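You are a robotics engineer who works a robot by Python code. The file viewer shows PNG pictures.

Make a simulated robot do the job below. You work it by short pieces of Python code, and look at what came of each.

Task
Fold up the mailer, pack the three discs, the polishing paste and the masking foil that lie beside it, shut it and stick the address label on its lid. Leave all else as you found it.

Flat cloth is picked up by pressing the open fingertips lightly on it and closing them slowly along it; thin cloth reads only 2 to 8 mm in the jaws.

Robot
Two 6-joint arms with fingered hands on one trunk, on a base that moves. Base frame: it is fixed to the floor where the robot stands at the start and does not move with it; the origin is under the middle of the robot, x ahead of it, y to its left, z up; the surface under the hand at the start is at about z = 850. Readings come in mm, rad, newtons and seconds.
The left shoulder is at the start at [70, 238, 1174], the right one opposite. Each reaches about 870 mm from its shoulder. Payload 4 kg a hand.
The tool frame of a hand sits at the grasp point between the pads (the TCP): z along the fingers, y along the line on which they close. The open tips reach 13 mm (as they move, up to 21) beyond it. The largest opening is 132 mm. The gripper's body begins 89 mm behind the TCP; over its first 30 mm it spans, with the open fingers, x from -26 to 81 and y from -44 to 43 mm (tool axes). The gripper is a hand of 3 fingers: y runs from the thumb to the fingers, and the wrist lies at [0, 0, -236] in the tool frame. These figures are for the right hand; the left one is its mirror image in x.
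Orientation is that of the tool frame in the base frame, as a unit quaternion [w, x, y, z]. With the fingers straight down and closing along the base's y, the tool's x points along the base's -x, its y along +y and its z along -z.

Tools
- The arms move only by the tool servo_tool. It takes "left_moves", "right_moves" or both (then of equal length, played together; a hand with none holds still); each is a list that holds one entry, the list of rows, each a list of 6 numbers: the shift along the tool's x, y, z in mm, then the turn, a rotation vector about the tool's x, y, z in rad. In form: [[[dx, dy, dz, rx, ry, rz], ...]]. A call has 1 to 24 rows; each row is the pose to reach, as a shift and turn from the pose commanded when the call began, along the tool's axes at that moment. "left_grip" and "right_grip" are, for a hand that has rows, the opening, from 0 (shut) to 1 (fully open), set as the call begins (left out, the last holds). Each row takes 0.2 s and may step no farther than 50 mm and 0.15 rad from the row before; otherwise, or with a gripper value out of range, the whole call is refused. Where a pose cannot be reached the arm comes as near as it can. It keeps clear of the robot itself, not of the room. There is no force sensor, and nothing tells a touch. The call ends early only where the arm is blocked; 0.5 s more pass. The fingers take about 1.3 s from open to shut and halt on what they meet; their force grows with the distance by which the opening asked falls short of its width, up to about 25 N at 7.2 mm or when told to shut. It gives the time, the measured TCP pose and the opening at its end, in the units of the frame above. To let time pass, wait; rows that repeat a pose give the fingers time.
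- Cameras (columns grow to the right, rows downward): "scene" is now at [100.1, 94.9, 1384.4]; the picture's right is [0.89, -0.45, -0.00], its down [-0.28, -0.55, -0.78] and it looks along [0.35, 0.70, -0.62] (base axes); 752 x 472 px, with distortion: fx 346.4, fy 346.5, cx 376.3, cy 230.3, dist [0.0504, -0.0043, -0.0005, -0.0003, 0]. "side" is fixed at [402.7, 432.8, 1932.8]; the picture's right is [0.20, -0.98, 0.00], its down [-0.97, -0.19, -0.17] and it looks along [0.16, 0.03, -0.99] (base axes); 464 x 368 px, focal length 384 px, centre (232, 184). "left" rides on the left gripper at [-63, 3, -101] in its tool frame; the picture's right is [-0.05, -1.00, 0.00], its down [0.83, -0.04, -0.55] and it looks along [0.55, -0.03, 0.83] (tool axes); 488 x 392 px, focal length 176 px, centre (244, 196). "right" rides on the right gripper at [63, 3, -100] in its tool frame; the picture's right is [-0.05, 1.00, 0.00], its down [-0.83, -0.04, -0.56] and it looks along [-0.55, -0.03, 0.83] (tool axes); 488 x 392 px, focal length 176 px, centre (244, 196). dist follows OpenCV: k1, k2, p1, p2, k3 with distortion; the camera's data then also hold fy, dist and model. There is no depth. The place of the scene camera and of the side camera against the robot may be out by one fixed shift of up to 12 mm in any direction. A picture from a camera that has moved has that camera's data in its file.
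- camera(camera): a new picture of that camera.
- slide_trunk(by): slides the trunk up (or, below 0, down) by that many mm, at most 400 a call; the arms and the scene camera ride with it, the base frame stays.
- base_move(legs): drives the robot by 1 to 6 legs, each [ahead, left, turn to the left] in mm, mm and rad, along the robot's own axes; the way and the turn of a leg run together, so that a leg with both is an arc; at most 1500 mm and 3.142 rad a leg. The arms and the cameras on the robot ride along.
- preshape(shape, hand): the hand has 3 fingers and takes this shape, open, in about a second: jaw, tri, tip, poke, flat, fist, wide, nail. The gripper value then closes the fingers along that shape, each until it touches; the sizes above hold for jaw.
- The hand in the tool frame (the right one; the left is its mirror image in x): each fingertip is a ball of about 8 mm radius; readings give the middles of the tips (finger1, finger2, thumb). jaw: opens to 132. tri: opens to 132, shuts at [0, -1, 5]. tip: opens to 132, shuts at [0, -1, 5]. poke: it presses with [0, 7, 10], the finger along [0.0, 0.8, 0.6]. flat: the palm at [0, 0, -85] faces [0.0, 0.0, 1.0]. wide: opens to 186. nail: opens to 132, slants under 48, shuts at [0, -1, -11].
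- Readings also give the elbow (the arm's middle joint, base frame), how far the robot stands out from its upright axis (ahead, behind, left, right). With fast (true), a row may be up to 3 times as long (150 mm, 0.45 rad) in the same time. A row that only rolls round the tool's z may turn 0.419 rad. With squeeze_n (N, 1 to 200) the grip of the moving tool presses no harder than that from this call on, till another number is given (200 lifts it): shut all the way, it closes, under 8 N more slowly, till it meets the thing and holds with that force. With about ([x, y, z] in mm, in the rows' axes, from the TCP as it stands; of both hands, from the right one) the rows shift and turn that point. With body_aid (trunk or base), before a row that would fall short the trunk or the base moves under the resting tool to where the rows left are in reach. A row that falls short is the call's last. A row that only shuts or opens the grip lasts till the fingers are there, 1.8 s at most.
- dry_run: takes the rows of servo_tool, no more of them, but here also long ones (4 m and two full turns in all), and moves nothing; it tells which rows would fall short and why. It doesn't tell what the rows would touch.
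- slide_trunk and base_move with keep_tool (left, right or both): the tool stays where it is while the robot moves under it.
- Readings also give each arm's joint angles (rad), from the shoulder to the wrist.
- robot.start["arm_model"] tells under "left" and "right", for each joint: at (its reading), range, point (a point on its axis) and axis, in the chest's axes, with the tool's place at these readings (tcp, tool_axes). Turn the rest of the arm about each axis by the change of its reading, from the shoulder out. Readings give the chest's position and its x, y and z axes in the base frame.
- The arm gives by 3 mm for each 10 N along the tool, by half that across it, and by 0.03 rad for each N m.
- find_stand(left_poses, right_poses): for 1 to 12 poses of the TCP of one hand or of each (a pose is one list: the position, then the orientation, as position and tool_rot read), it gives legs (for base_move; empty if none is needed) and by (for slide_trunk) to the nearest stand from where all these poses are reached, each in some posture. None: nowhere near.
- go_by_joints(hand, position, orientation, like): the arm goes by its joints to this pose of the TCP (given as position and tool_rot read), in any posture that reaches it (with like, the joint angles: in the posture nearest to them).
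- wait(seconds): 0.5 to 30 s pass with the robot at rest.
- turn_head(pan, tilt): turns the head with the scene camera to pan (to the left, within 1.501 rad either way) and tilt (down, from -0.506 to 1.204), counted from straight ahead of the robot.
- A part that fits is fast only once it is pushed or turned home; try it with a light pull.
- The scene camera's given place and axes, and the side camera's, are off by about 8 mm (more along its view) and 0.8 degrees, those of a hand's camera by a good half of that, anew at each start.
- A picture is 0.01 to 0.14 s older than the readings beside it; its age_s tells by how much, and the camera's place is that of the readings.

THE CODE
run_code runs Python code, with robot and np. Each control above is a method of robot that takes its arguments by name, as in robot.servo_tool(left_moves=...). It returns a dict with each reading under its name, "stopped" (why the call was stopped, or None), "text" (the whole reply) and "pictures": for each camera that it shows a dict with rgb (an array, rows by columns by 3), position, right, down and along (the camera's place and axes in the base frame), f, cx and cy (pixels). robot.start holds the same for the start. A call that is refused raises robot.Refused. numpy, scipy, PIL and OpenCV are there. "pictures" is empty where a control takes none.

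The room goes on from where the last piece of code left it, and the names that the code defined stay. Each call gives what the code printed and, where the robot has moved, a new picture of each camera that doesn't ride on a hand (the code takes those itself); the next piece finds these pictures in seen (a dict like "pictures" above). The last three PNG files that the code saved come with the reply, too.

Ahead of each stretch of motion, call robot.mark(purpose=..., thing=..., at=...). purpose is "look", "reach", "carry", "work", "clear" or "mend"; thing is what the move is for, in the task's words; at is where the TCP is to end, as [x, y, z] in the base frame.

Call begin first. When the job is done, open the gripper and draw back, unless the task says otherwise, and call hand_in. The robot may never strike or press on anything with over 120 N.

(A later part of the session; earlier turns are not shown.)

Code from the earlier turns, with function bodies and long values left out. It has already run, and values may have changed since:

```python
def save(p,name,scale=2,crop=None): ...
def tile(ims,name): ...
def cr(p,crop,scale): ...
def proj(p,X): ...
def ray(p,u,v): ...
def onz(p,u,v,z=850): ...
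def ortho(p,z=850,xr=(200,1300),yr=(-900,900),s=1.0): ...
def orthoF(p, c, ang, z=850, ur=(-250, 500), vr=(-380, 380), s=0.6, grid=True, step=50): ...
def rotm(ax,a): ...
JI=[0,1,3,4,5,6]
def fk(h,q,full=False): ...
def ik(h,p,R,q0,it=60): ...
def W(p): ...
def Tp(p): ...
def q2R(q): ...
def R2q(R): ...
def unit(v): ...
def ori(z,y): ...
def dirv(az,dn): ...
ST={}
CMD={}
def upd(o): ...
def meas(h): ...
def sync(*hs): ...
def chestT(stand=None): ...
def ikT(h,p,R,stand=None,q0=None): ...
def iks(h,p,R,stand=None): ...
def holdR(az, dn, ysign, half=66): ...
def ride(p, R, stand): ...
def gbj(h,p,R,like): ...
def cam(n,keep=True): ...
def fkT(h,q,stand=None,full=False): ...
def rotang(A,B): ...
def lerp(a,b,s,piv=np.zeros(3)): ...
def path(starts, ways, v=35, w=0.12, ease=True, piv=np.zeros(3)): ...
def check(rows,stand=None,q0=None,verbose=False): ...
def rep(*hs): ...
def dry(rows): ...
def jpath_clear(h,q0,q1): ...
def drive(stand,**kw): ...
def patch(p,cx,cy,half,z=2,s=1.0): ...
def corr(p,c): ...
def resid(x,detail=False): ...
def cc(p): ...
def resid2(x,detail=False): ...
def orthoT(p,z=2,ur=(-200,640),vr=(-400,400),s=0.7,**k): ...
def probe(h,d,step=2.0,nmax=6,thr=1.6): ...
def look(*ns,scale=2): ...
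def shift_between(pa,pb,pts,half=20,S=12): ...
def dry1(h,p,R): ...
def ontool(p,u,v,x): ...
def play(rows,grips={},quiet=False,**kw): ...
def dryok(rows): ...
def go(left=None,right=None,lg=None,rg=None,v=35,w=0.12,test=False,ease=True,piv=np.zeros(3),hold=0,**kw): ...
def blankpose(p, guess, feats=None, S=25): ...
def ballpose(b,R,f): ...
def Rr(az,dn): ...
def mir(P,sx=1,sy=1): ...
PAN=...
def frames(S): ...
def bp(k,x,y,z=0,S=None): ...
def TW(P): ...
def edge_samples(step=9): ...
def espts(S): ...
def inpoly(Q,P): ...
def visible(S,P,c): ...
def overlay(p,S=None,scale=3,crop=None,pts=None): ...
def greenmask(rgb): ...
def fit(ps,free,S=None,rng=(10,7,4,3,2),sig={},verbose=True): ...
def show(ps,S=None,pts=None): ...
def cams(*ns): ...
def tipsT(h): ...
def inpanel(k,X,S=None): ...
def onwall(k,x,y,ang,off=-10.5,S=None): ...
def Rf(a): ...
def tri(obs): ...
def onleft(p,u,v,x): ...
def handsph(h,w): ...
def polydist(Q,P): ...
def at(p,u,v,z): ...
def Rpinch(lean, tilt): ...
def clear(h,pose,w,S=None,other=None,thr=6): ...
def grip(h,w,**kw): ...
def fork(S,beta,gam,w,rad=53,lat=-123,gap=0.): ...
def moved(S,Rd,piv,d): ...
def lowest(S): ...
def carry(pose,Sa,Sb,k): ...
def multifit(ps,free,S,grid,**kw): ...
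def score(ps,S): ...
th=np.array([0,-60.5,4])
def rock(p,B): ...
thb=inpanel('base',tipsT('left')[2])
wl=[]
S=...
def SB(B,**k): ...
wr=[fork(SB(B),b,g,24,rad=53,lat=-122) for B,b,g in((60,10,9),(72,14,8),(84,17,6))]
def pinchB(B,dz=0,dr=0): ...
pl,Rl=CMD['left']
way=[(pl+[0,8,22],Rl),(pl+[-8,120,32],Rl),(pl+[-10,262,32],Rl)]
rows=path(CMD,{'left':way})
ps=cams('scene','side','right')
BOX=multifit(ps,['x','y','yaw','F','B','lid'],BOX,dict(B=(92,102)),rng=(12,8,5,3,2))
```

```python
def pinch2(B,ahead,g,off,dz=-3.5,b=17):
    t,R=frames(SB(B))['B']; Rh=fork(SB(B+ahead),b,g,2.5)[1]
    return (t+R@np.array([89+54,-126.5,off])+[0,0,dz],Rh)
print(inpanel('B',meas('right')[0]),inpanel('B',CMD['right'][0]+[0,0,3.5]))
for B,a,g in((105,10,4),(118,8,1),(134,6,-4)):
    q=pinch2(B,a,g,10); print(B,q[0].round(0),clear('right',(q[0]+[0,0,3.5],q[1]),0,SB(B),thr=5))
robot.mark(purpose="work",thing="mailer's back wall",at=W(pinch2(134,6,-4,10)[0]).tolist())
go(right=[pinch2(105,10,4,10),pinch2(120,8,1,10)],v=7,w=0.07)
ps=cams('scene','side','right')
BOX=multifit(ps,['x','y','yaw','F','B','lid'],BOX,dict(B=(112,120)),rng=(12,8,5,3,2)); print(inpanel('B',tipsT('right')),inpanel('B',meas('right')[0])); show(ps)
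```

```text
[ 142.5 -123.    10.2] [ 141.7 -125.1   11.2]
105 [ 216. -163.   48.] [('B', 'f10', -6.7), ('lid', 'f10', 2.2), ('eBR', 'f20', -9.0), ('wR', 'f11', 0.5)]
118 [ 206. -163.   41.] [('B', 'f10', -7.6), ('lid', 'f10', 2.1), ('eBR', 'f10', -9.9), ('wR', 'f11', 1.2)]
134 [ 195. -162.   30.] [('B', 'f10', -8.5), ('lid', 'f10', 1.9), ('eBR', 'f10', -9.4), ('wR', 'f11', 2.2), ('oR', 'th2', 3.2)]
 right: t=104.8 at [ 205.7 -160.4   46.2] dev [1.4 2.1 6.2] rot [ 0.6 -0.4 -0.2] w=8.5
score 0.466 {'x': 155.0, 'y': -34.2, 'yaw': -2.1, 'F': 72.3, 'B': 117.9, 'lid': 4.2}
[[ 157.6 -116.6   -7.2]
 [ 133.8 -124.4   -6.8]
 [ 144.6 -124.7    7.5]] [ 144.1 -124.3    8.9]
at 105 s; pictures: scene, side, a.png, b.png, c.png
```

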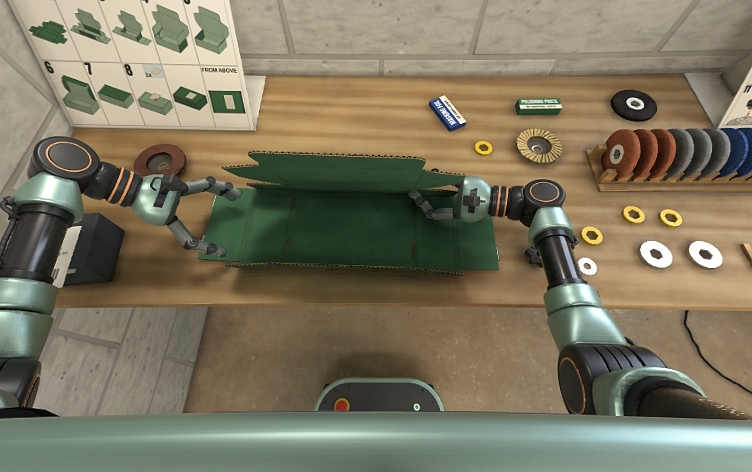

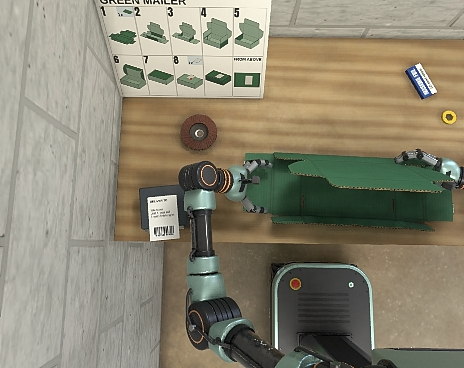

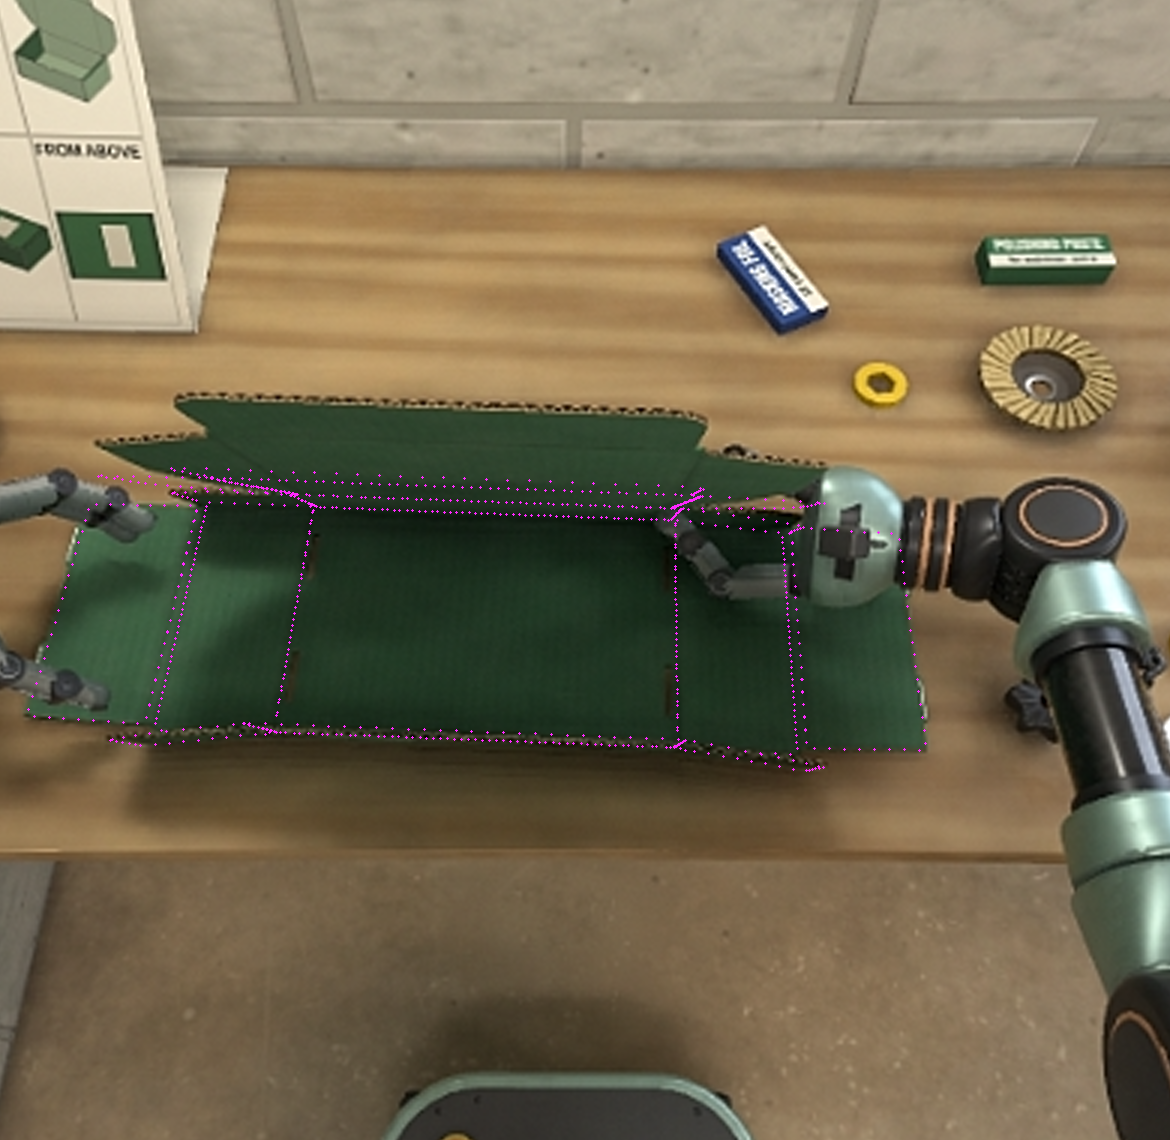

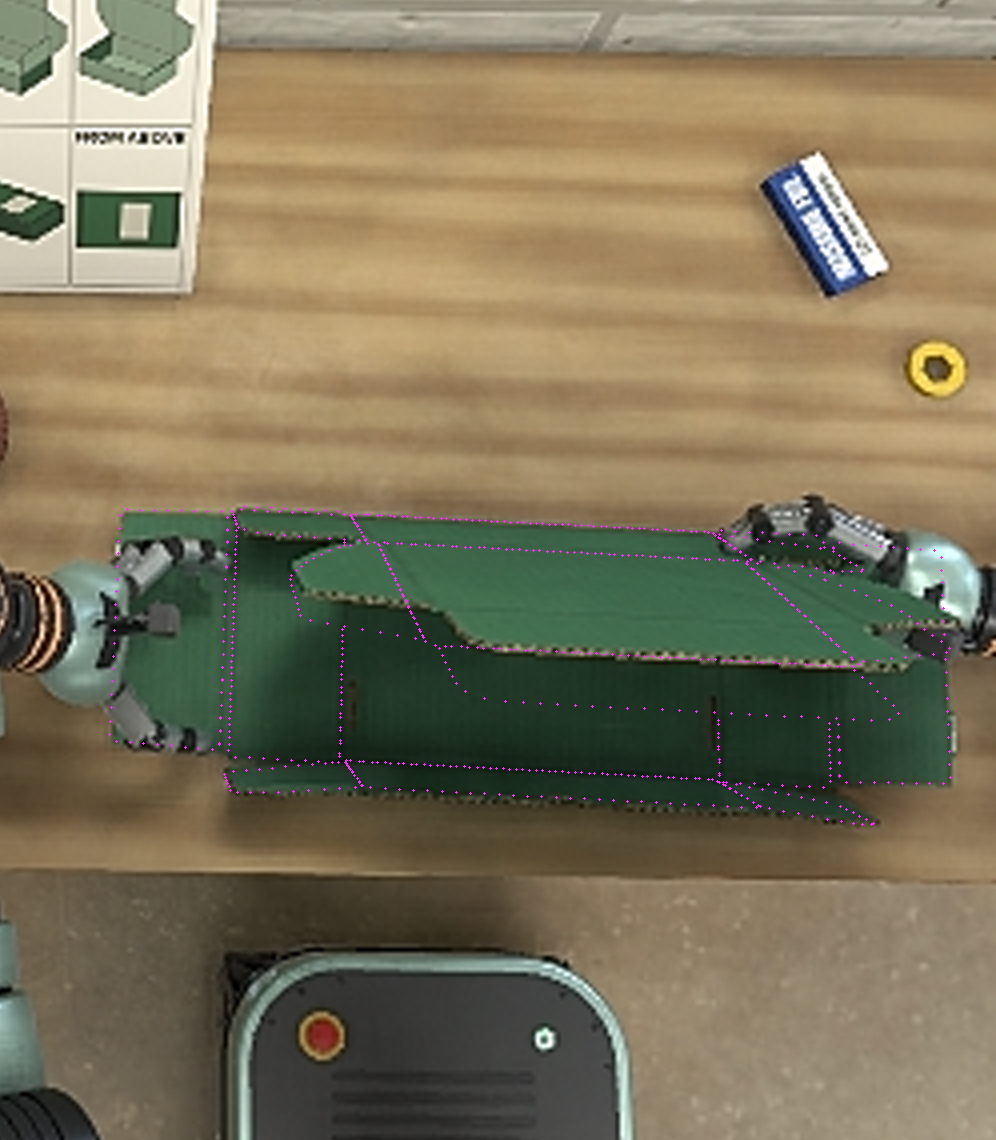

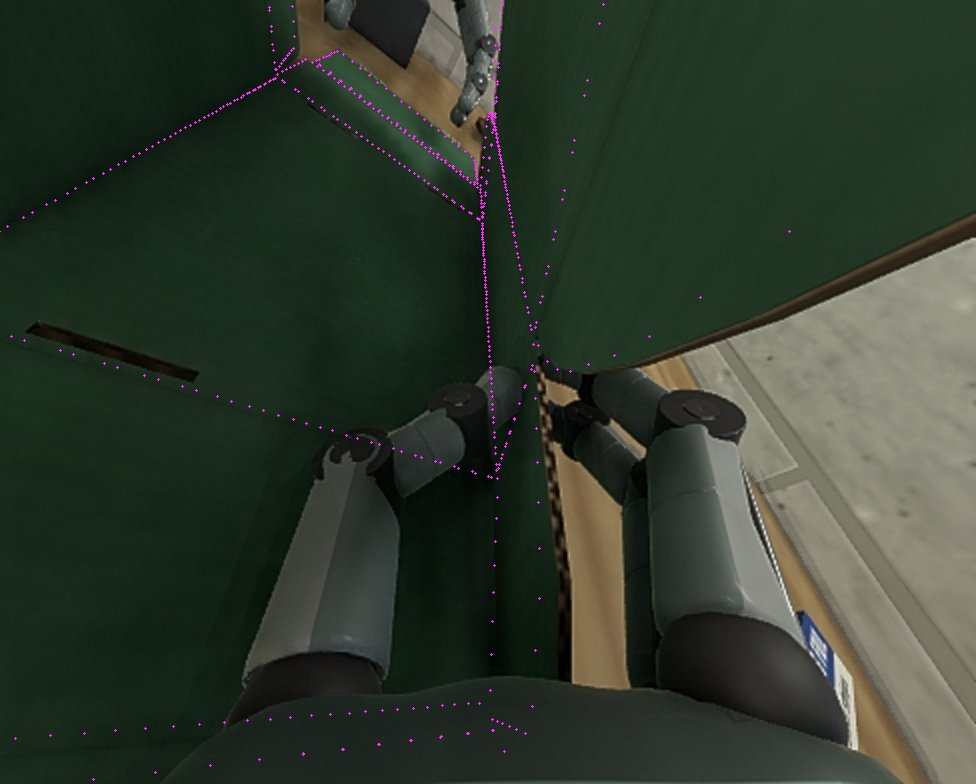

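```python
BOX.update(B=116,lid=-2)
go(right=[pinch2(130,7,-2,10,dz=-2.5),pinch2(140,5,-5,10,dz=-1.5)],v=6,w=0.07)
ps=cams('scene','side','right')
BOX=multifit(ps,['x','y','yaw','F','B','lid'],dict(BOX,lid=0),dict(B=(130,136)),rng=(12,8,5,3,2)); print(inpanel('B',tipsT('right')),inpanel('B',meas('right')[0])); show(ps)
```

```text
right: t=106.3 at [ 190.6 -160.1   34.3] dev [-0.9  2.   7. ] rot [ 0.4 -0.3 -0.1] w=7.9
score 0.489 {'x': 154.9, 'y': -34.2, 'yaw': -2.1, 'F': 72.6, 'B': 137.9, 'lid': -3.2}
[[ 158.8 -115.5   -6.7]
 [ 135.5 -123.4   -6.2]
 [ 147.4 -124.1    7.8]] [ 147.  -124.5    8.5]
at 106 s; pictures: scene, side, a.png, b.png, c.png
```

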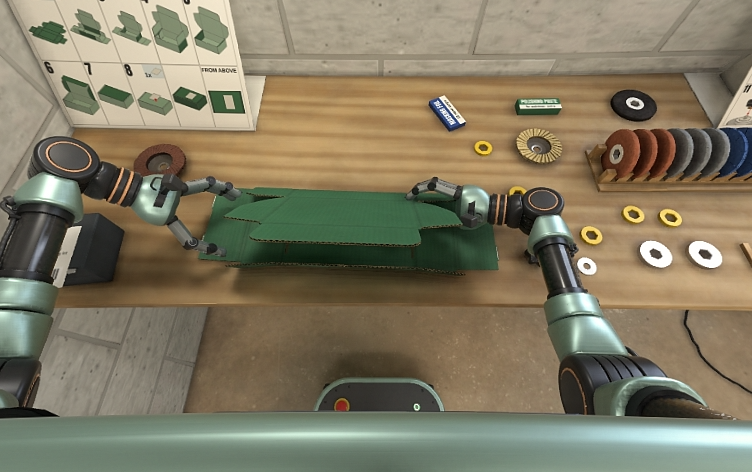

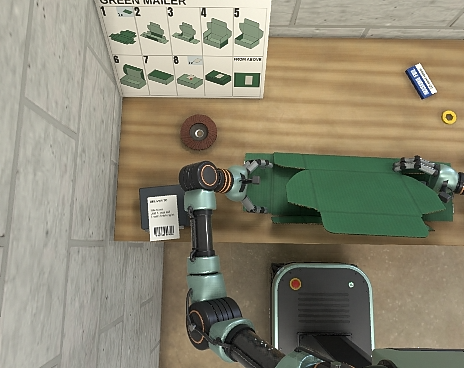

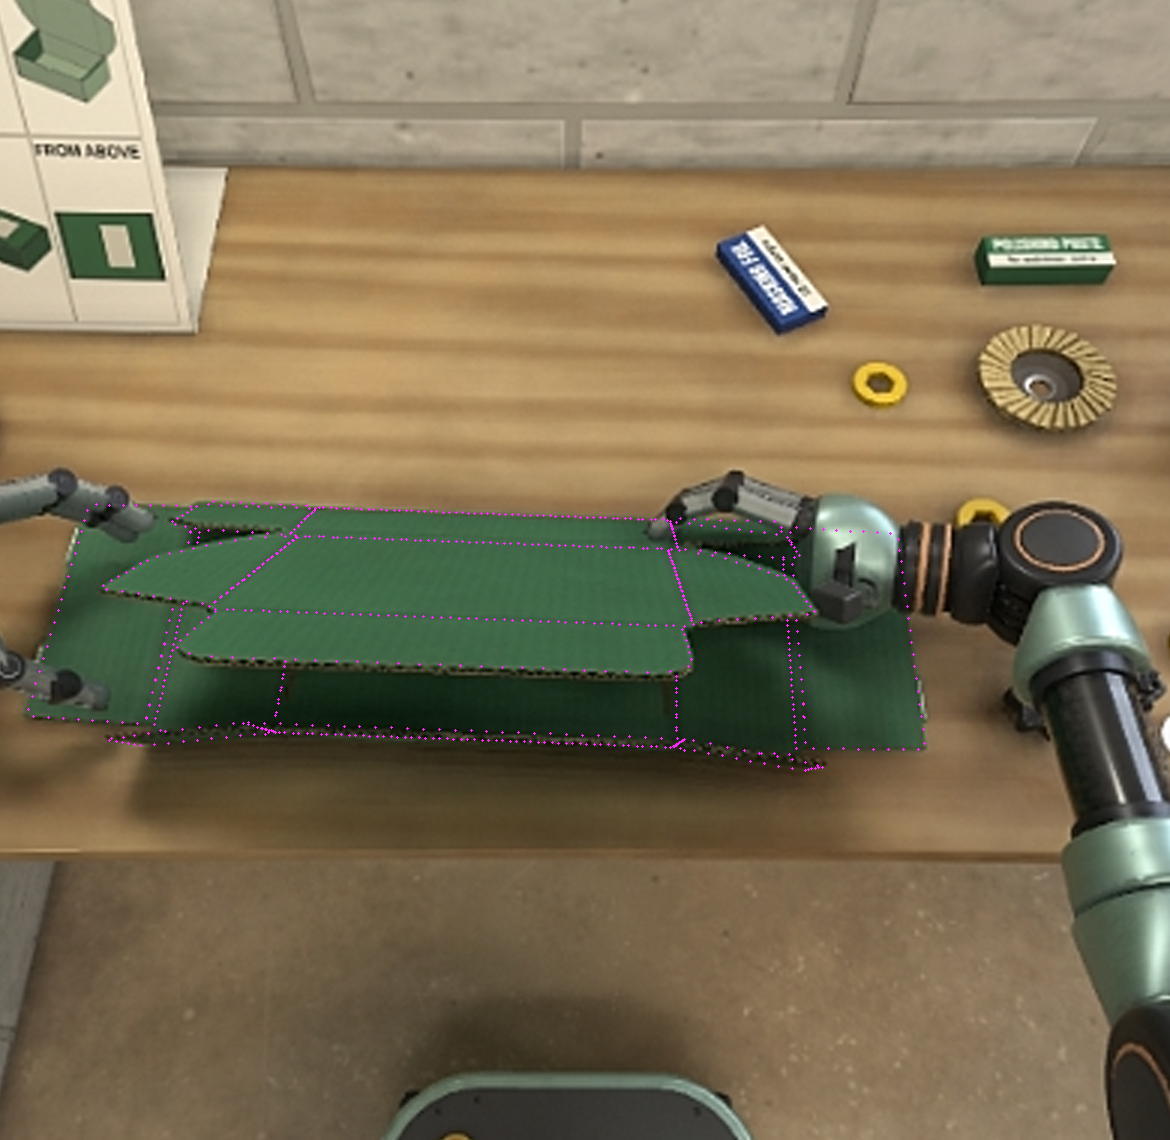

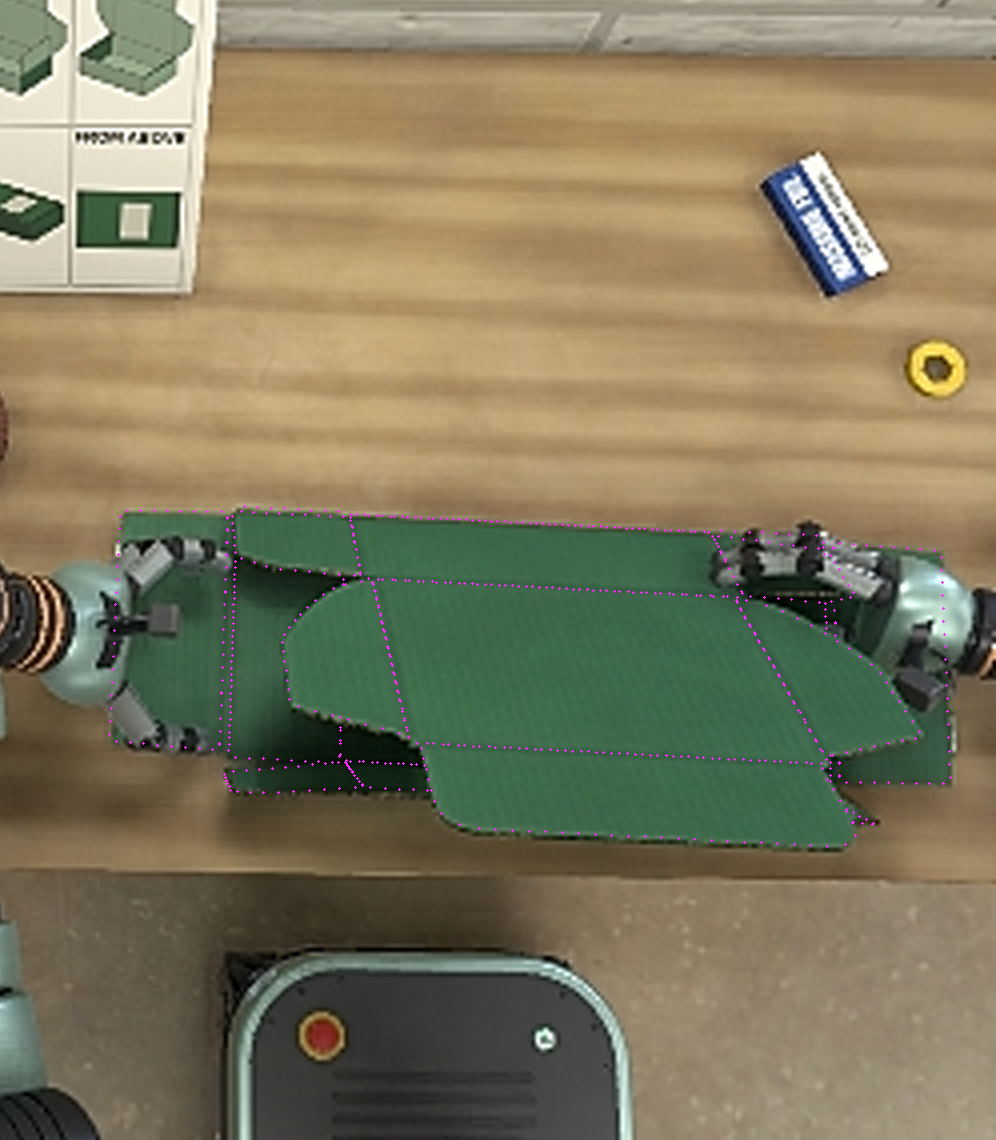

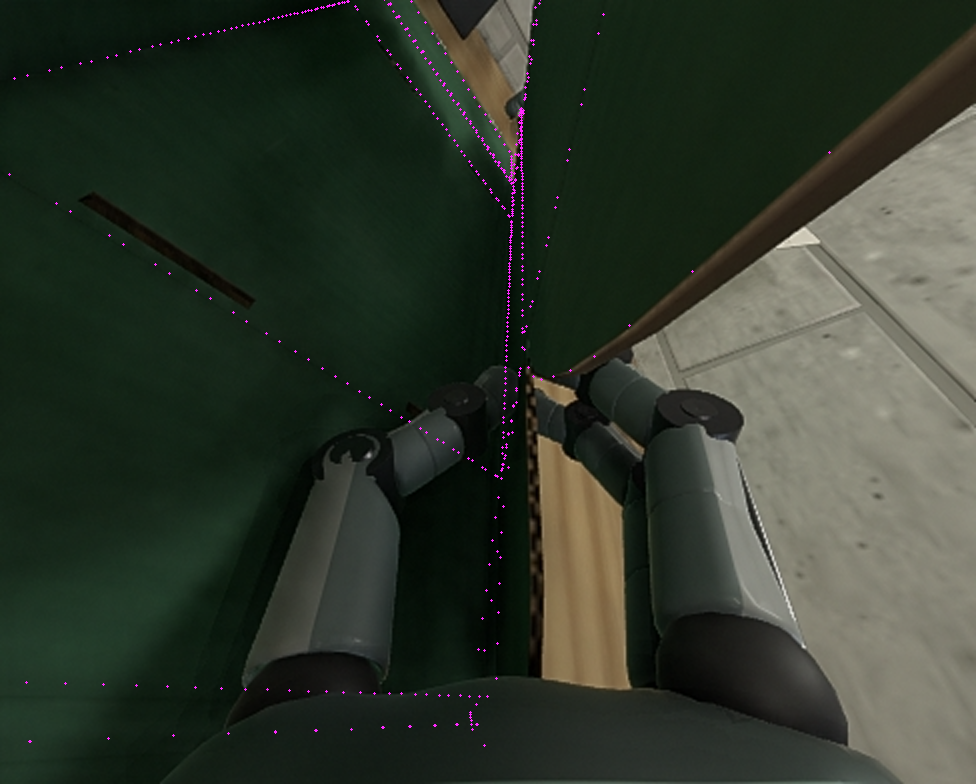

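```python
BOX.update(B=136,lid=-1)
o=robot.wait(seconds=3); upd(o)
go(right=[pinch2(125,7,-2,10,dz=-2),pinch2(110,8,2,10,dz=-2),pinch2(95,8,5,10,dz=-1),pinch2(80,5,6,9,dz=0)],v=10,w=0.1)
ps=cams('scene','side','right')
BOX=multifit(ps,['x','y','yaw','F','B','lid'],dict(BOX,lid=0),dict(B=(74,82)),rng=(12,8,5,3,2)); print(inpanel('B',tipsT('right')),inpanel('B',meas('right')[0]),ST['right_fingertips']); show(ps)
```

```text
right: t=112.1 at [ 239.6 -163.2   57. ] dev [-0.2  0.6  0.6] rot [ 0.  0. -0.] w=8.5
score 0.47 {'x': 153.9, 'y': -36.1, 'yaw': -2.0, 'F': 72.5, 'B': 78.7, 'lid': 0.4}
[[ 156.  -117.9   -6.2]
 [ 132.5 -125.3   -5.3]
 [ 143.8 -123.7    9.1]] [ 143.4 -124.     9.8] [[12.0, 16.9, 4.5], [-12.4, 13.5, 3.9], [0.4, 0.7, 0.3]]
at 112 s; pictures: scene, side, a.png, b.png, c.png
```

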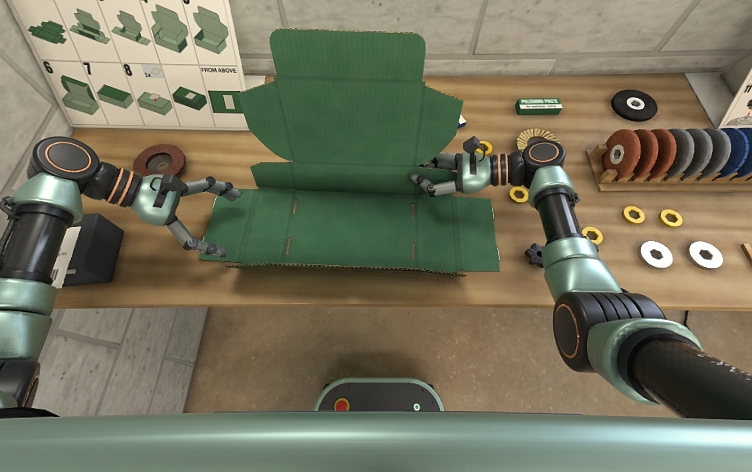

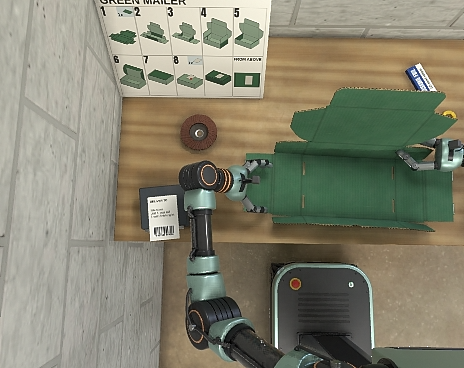

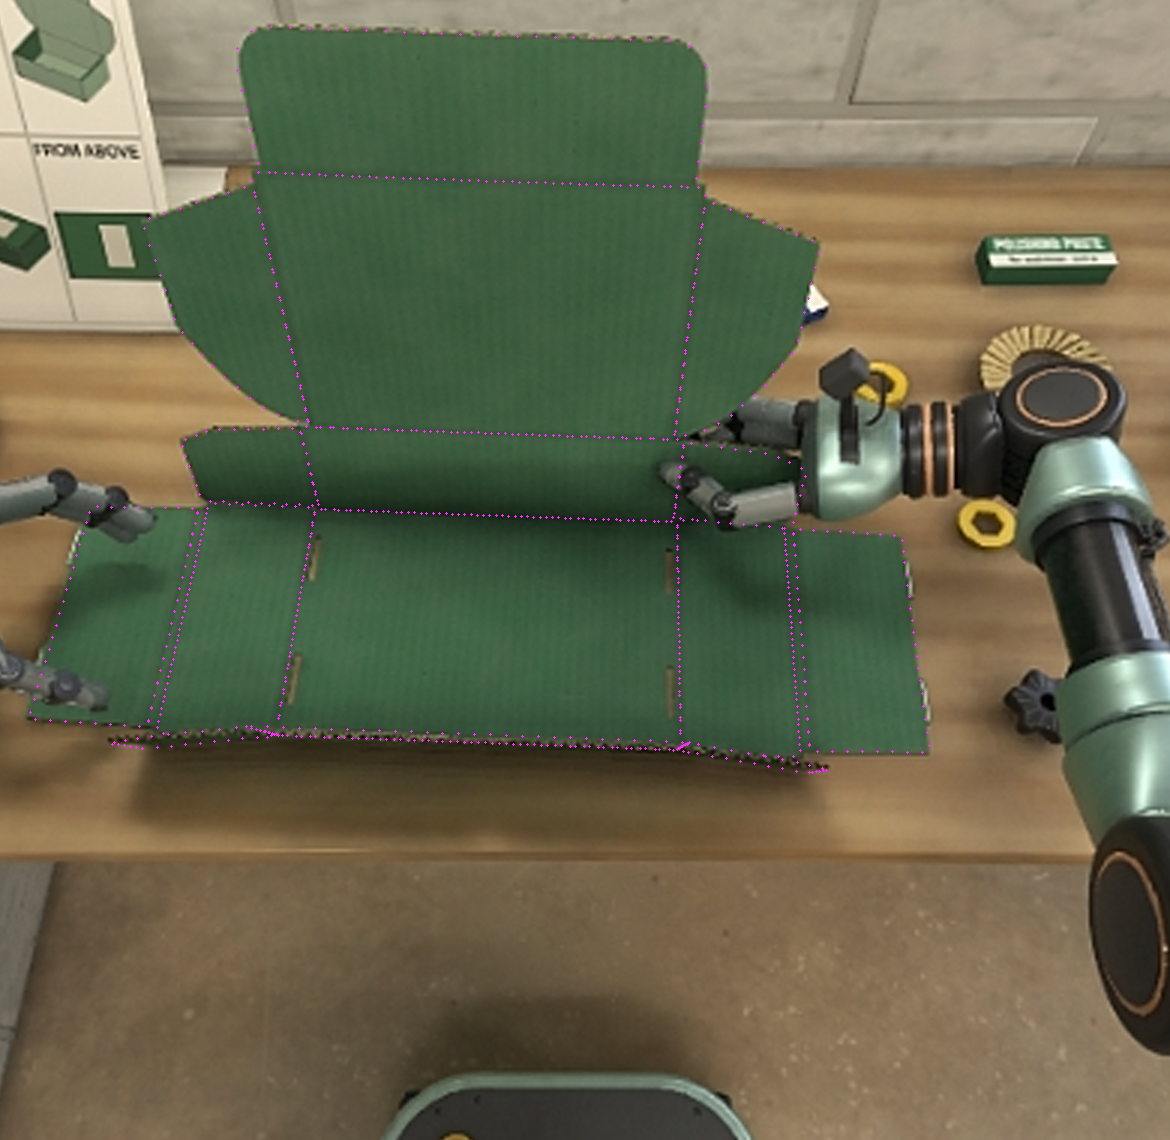

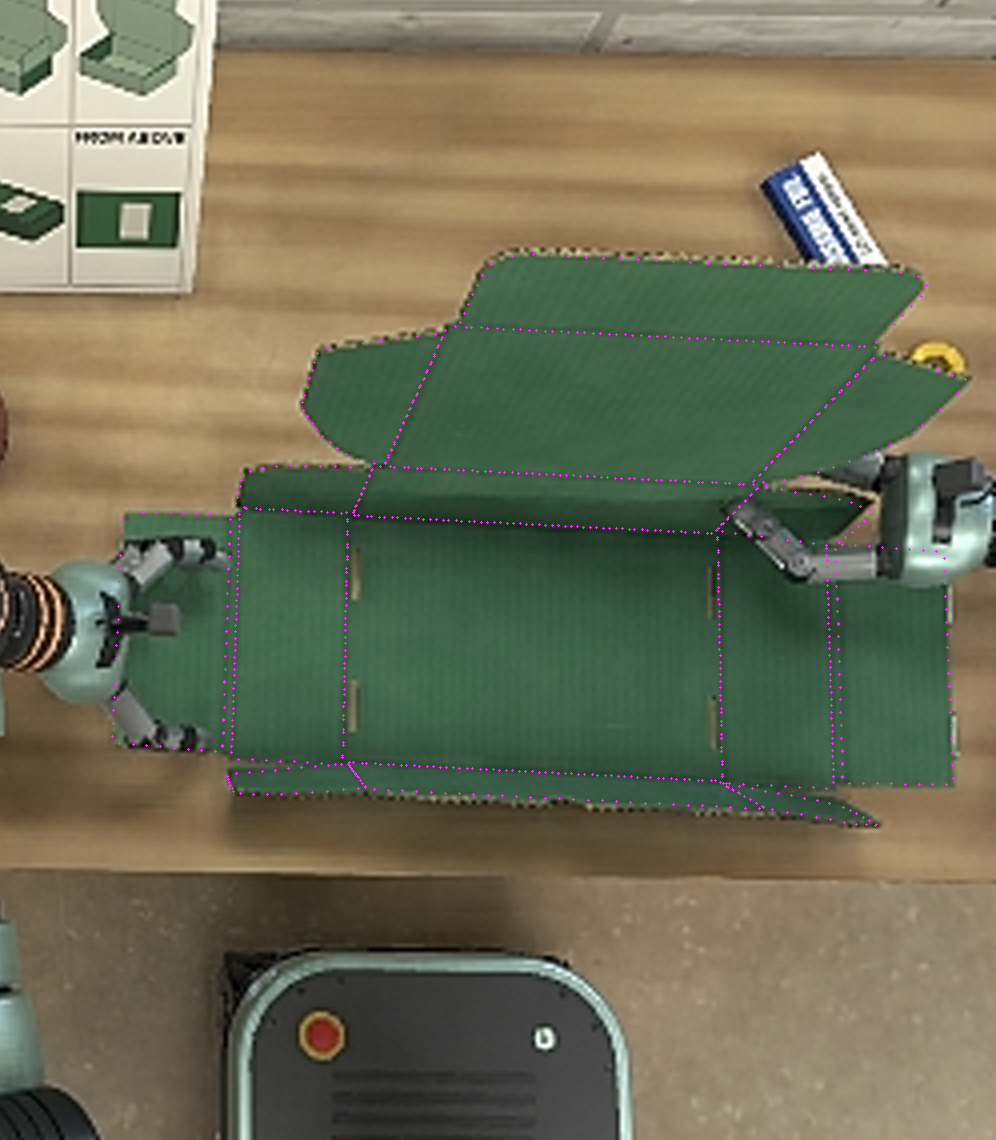

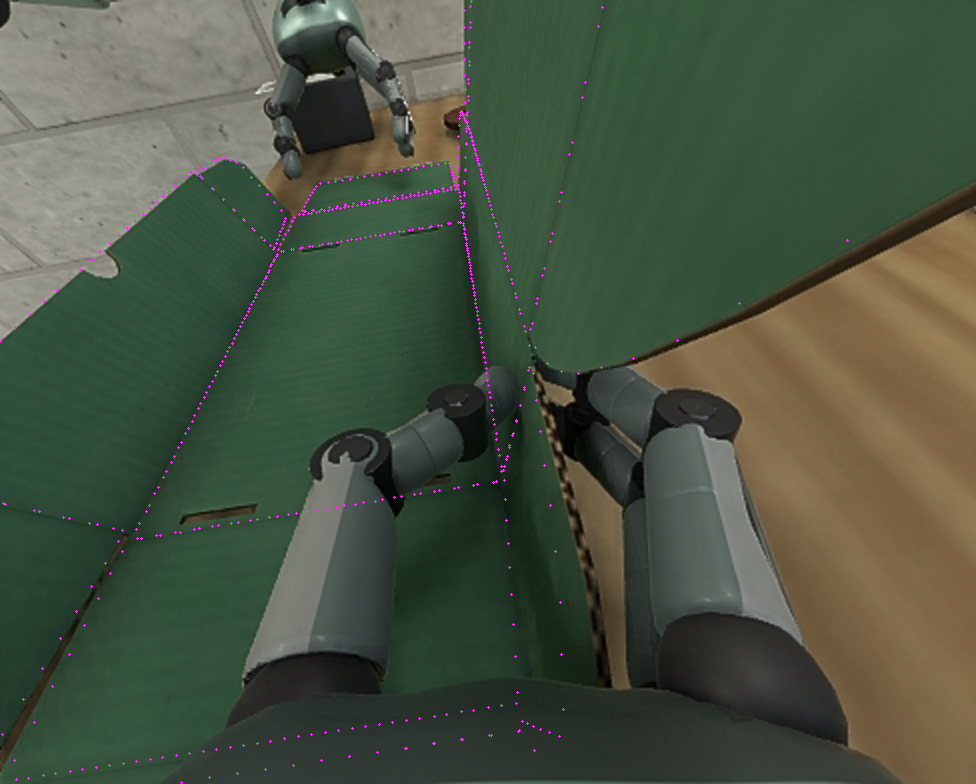

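```python
def mirR(R): M=np.diag([1,-1,1.]); return M@R@np.diag([-1,1,1.])
def contact(h,R,w,S,k,xy,digit,side=-1,extra=0.,parts=None):
    # put the digit's tip over point xy of panel k, then move along the normal till the hand just touches that panel
    t,Rp=frames(S)[k]; tipy=np.interp(w,[0,8,132],[3,12,74.5])
    tip={'f':np.array([0,tipy,4.5]),'t':np.array([0,-tipy,4.]),'c':np.array([0,0,4.])}[digit]
    p0=t+Rp@np.array([*xy,0.])-R@tip; n=side*Rp[:,2]; P,r,nm=handsph(h,w)
    m=np.array([(x.startswith('f') if digit=='f' else x.startswith('th') if digit=='t' else x[0] in 'ft') for x in nm])
    for d in np.arange(45,-5,-0.5):
        X=p0+n*d+P[m]@R.T
        if (polydist((X-t)@Rp,PAN[k][3])-r[m]-1.2).min()<=0: break
    return (p0+n*(d-extra),R)
def Rup(az,dn): return ori(dirv(az,dn),(0,0,1)) if dn<89 else None
def Rfar(az,dn): return ori(dirv(az,dn),(np.sin(np.radians(az)),-np.cos(np.radians(az)),0))
def planright(S0):
    ya=S0['yaw']; A=[];Bf=[]
    for e,az in((5,90),(30,90),(60,88),(90,84),(115,80),(137,76)):
        S=dict(S0,eBR=e); A.append((contact('right',Rfar(az+ya,20),50,S,'eBR',(89+40,-192),'f'),50,S))
    for e,az in((-8,72),(25,75),(60,82),(90,90),(115,96),(137,100)):
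        S=dict(S0,eBR=76,eFR=e); Bf.append((contact('right',Rup(az+ya,20),0,S,'eFR',(-89-44,-194),'c'),0,S))
    return A,Bf
def rollpose(S0,o,phi,r,ht,xb=0,thumb=True,w=None,t=None,az=90):
    S=dict(S0,oR=o,sR=phi/2,iR=phi/2); f=bp('iR',xb,-217.5-r,-9.5,S)
    if thumb:
        th=bp('oR',xb,-133-ht,-9.5,S); y=unit(f-th); xax=-frames(S)['base'][1][:,0]; R=np.stack([xax,y,np.cross(xax,y)],1); w=np.linalg.norm(f-th)-17
    else: R=Rup(az+S['yaw'],t)
    return ((f-R@np.array([0,w/2+8.2,4.5]),R),w,S)
Sx=dict(BOX,x=53,y=-20,yaw=0,B=75,lid=0,eBR=0)
A,Bf=planright(Sx); S1=dict(Sx,eBR=88,eFR=88)
C=[rollpose(S1,0,0,58,0,-76,False,60,0,60),rollpose(S1,25,8,56,0,-72,False,60,3,70),rollpose(S1,48,20,54,0,-55,False,60,8,85),rollpose(S1,68,38,50,0,-25,False,60,18),
   rollpose(S1,88,60,48,56),rollpose(S1,90,90,52,54),rollpose(S1,90,120,58,36),rollpose(S1,90,150,52,24),rollpose(S1,90,178,44,28)]
for st in((-315,-20,1330),(-370,-20,1330)):
    print(st); q=np.array(ST['right_joint angles'])
    for pose,w,S in A+Bf+C:
        q,e=ikT('right',*pose,st,q)
        if st[0]==-315: print(pose[0].round(0),round(w),'dn',round(np.degrees(np.arcsin(-pose[1][2,2]))),q[JI].round(2),round(e),clear('right',pose,w,S,thr=2))
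        else: print(q[JI].round(2),round(e),end=' ')
    print(iks('left',(53,10,14),holdR(-90,46,1,60)[0],st)[:1])
```

```text
(-315, -20, 1330)
[ 126. -217.   40.] 50 dn 20 [ 0.14  0.42  1.26  1.62 -1.64 -0.18] 0 [('eBR', 'f1tip', -0.3)]
[ 101. -215.   47.] 50 dn 20 [ 0.04  0.45  1.39  1.67 -1.6  -0.14] 0 [('eBR', 'f1tip', -0.1)]
[  74. -196.   54.] 50 dn 20 [-0.1   0.47  1.56  1.69 -1.51 -0.08] 0 [('eBR', 'f1tip', -0.4)]
[  59. -164.   58.] 50 dn 20 [-0.2   0.43  1.71  1.65 -1.39 -0.01] 0 [('eBR', 'f1tip', -0.1)]
[  60. -133.   58.] 50 dn 20 [-0.25  0.34  1.79  1.55 -1.33  0.05] 0 [('eBR', 'f1tip', -0.2)]
[  71. -108.   55.] 50 dn 20 [-0.26  0.24  1.81  1.44 -1.28  0.09] 0 [('eBR', 'f1tip', -0.3)]
[ -83. -213.   35.] 0 dn 20 [-0.84  0.77  1.93  2.14 -0.88 -2.02] 0 [('eFR', 'f21', -0.3)]
[ -41. -220.   48.] 0 dn 20 [-0.69  0.78  1.89  2.08 -0.97 -1.88] 0 [('eFR', 'f2tip', -0.4)]
[  -4. -199.   59.] 0 dn 20 [-0.46  0.65  1.84  1.87 -1.2  -1.7 ] 0 [('eFR', 'f2tip', -0.0)]
[  12. -164.   64.] 0 dn 20 [-0.29  0.48  1.8   1.68 -1.44 -1.61] 0 [('eFR', 'f2tip', -0.5)]
[  12. -139.   64.] 0 dn 20 [-0.21  0.36  1.76  1.57 -1.6  -1.6 ] 0 [('eFR', 'f1tip', -0.2)]
[   5. -118.   62.] 0 dn 20 [-0.18  0.27  1.75  1.48 -1.69 -1.61] 0 [('eFR', 'f1tip', -0.4)]
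[ -25. -299.  -46.] 60 dn 0 [-0.34  0.49  0.98  2.38 -1.49 -2.41] 0 [('iR', 'f20', -6.0), ('table', 'f2tip', -1.7)]
[ -21. -288.   22.] 60 dn 3 [-0.47  0.65  1.36  2.37 -1.38 -2.2 ] 0 [('iR', 'f1tip', -2.2)]
[  -3. -247.   74.] 60 dn 8 [-0.38  0.7   1.59  2.17 -1.43 -1.92] 0 [('iR', 'f1tip', -1.0)]
[  28. -194.   96.] 60 dn 18 [-0.25  0.6   1.79  1.84 -1.43 -1.6 ] 0 [('iR', 'f1tip', -0.0)]
[  53. -144.   91.] 61 dn 38 [-0.13  0.34  2.    1.25 -1.63 -1.27] 0 [('oR', 'thtip', -0.4), ('iR', 'f1tip', 0.0)]
[  53. -131.   79.] 59 dn 60 [-0.07 -0.05  2.13  0.52 -2.01 -1.33] 2 [('oR', 'thtip', -0.5), ('iR', 'f1tip', 0.0)]
[  53. -129.   54.] 57 dn 71 [-0.08 -0.29  2.11  0.05 -2.01 -1.57] 7 [('oR', 'thtip', -0.6), ('iR', 'f1tip', -0.0)]
[  53. -139.   38.] 35 dn 73 [-0.1  -0.27  2.08  0.04 -1.98 -1.58] 0 [('oR', 'thtip', -0.7), ('iR', 'f1tip', -0.1)]
[  53. -150.   37.] 11 dn 77 [-0.1  -0.29  2.08 -0.06 -1.99 -1.62] 0 [('oR', 'thtip', -0.8), ('iR', 'f1tip', -0.2)]
[[-0.19, -0.17, 0.0, 1.91, 0.6, -1.67, 0.01]]
(-370, -20, 1330)
[ 0.35  0.36  0.99  1.53 -1.68 -0.25] 0 [ 0.24  0.39  1.16  1.58 -1.66 -0.18] 0 [ 0.1   0.4   1.37  1.61 -1.58 -0.09] 0 [-0.02  0.36  1.54  1.58 -1.47 -0.01] 0 [-0.07  0.28  1.63  1.5  -1.39  0.05] 0 [-0.08  0.2   1.65  1.41 -1.33  0.09] 0 [-0.65  0.69  1.86  2.01 -0.97 -1.85] 0 [-0.49  0.68  1.8   1.95 -1.09 -1.74] 0 [-0.26  0.55  1.72  1.78 -1.32 -1.63] 0 [-0.1   0.4   1.64  1.62 -1.53 -1.59] 0 [-0.03  0.3   1.6   1.52 -1.66 -1.6 ] 0 [-0.    0.23  1.58  1.44 -1.74 -1.62] 0 [-0.18  0.47  0.87  2.31 -1.5  -2.36] 0 [-0.3   0.6   1.26  2.28 -1.42 -2.11] 0 [-0.17  0.61  1.45  2.06 -1.52 -1.84] 0 [-0.05  0.5   1.62  1.75 -1.55 -1.57] 0 [ 0.05  0.27  1.82  1.2  -1.69 -1.3 ] 0 [ 0.1  -0.04  1.95  0.53 -1.99 -1.33] 0 [ 0.09 -0.22  1.92  0.13 -2.01 -1.5 ] 0 [ 0.07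 -0.21  1.89  0.1  -1.97 -1.52] 0 [ 0.08 -0.22  1.9   0.01 -1.98 -1.55] 0 [[-0.01, -0.14, 0.0, 1.74, 0.63, -1.65, 0.04]]
at 112 s; pictures: none, as the robot has not moved
```

```python
Sx=dict(BOX,x=45,y=-20,yaw=0)
RHo,hzH=holdR(-90,46,1,58)
def mixS(a,b,s): return {k:a[k]+(b[k]-a[k])*s for k in a}
p0=(CMD['right'][0]+[0,0,0.5],CMD['right'][1])
wr=[];wl=[]
yb0=inpanel('base',CMD['left'][0])[1]
for s in(0.15,0.55,1.0):
    S=mixS(BOX,Sx,s); wr.append(carry(p0,BOX,S,'B')); wl.append((bp('base',-12+10*min(1,s*2),yb0+(55-yb0)*s,46,S),RHo)); print(clear('left',wl[-1],102,S))
robot.mark(purpose="carry",thing="mailer (to the table edge)",at=W(wr[-1][0]).tolist())
go(left=wl,right=wr,v=24)
stand3=(-370,0,1330)
drive(stand3,keep_tool='both'); rep()
ps=cams('scene','side','left')
BOX=multifit(ps,['x','y','yaw','F','B','lid'],Sx,dict(yaw=(-4,0,4)),rng=(12,8,5,3,2)); print(inpanel('B',tipsT('right')),inpanel('base',tipsT('left'))); show(ps)
```

```text
[]
[]
[]
 left: t=114.6 at [42.5 35.7 48.3] dev [-0.5  0.7  0.6] rot [ 0.1  0.  -0.4] w=102.4
 right: t=114.6 at [ 132.9 -143.7   57.5] dev [-2.4  1.   0.6] rot [ 0.1  0.3 -0.1] w=8.3
None [-369.5    1.2  481.3] -0.15
 left: t=117.3 at [42.7 34.  48.1] dev [0. 0. 0.] rot [0. 0. 0.] w=102.4
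 right: t=117.3 at [ 132.  -145.4   57. ] dev [0. 0. 0.] rot [0. 0. 0.] w=7.6
score 0.45 {'x': 45.3, 'y': -18.0, 'yaw': -1.8, 'F': 73.2, 'B': 76.6, 'lid': 1.2}
[[ 156.2 -117.9   -4.2]
 [ 132.5 -125.6   -3.4]
 [ 143.6 -124.2   10.5]] [[ 56.   40.7  55.8]
 [ 56.3  59.   39.7]
 [-64.4  47.6  39.2]]
at 117 s; pictures: scene, side, a.png, b.png, c.png
```

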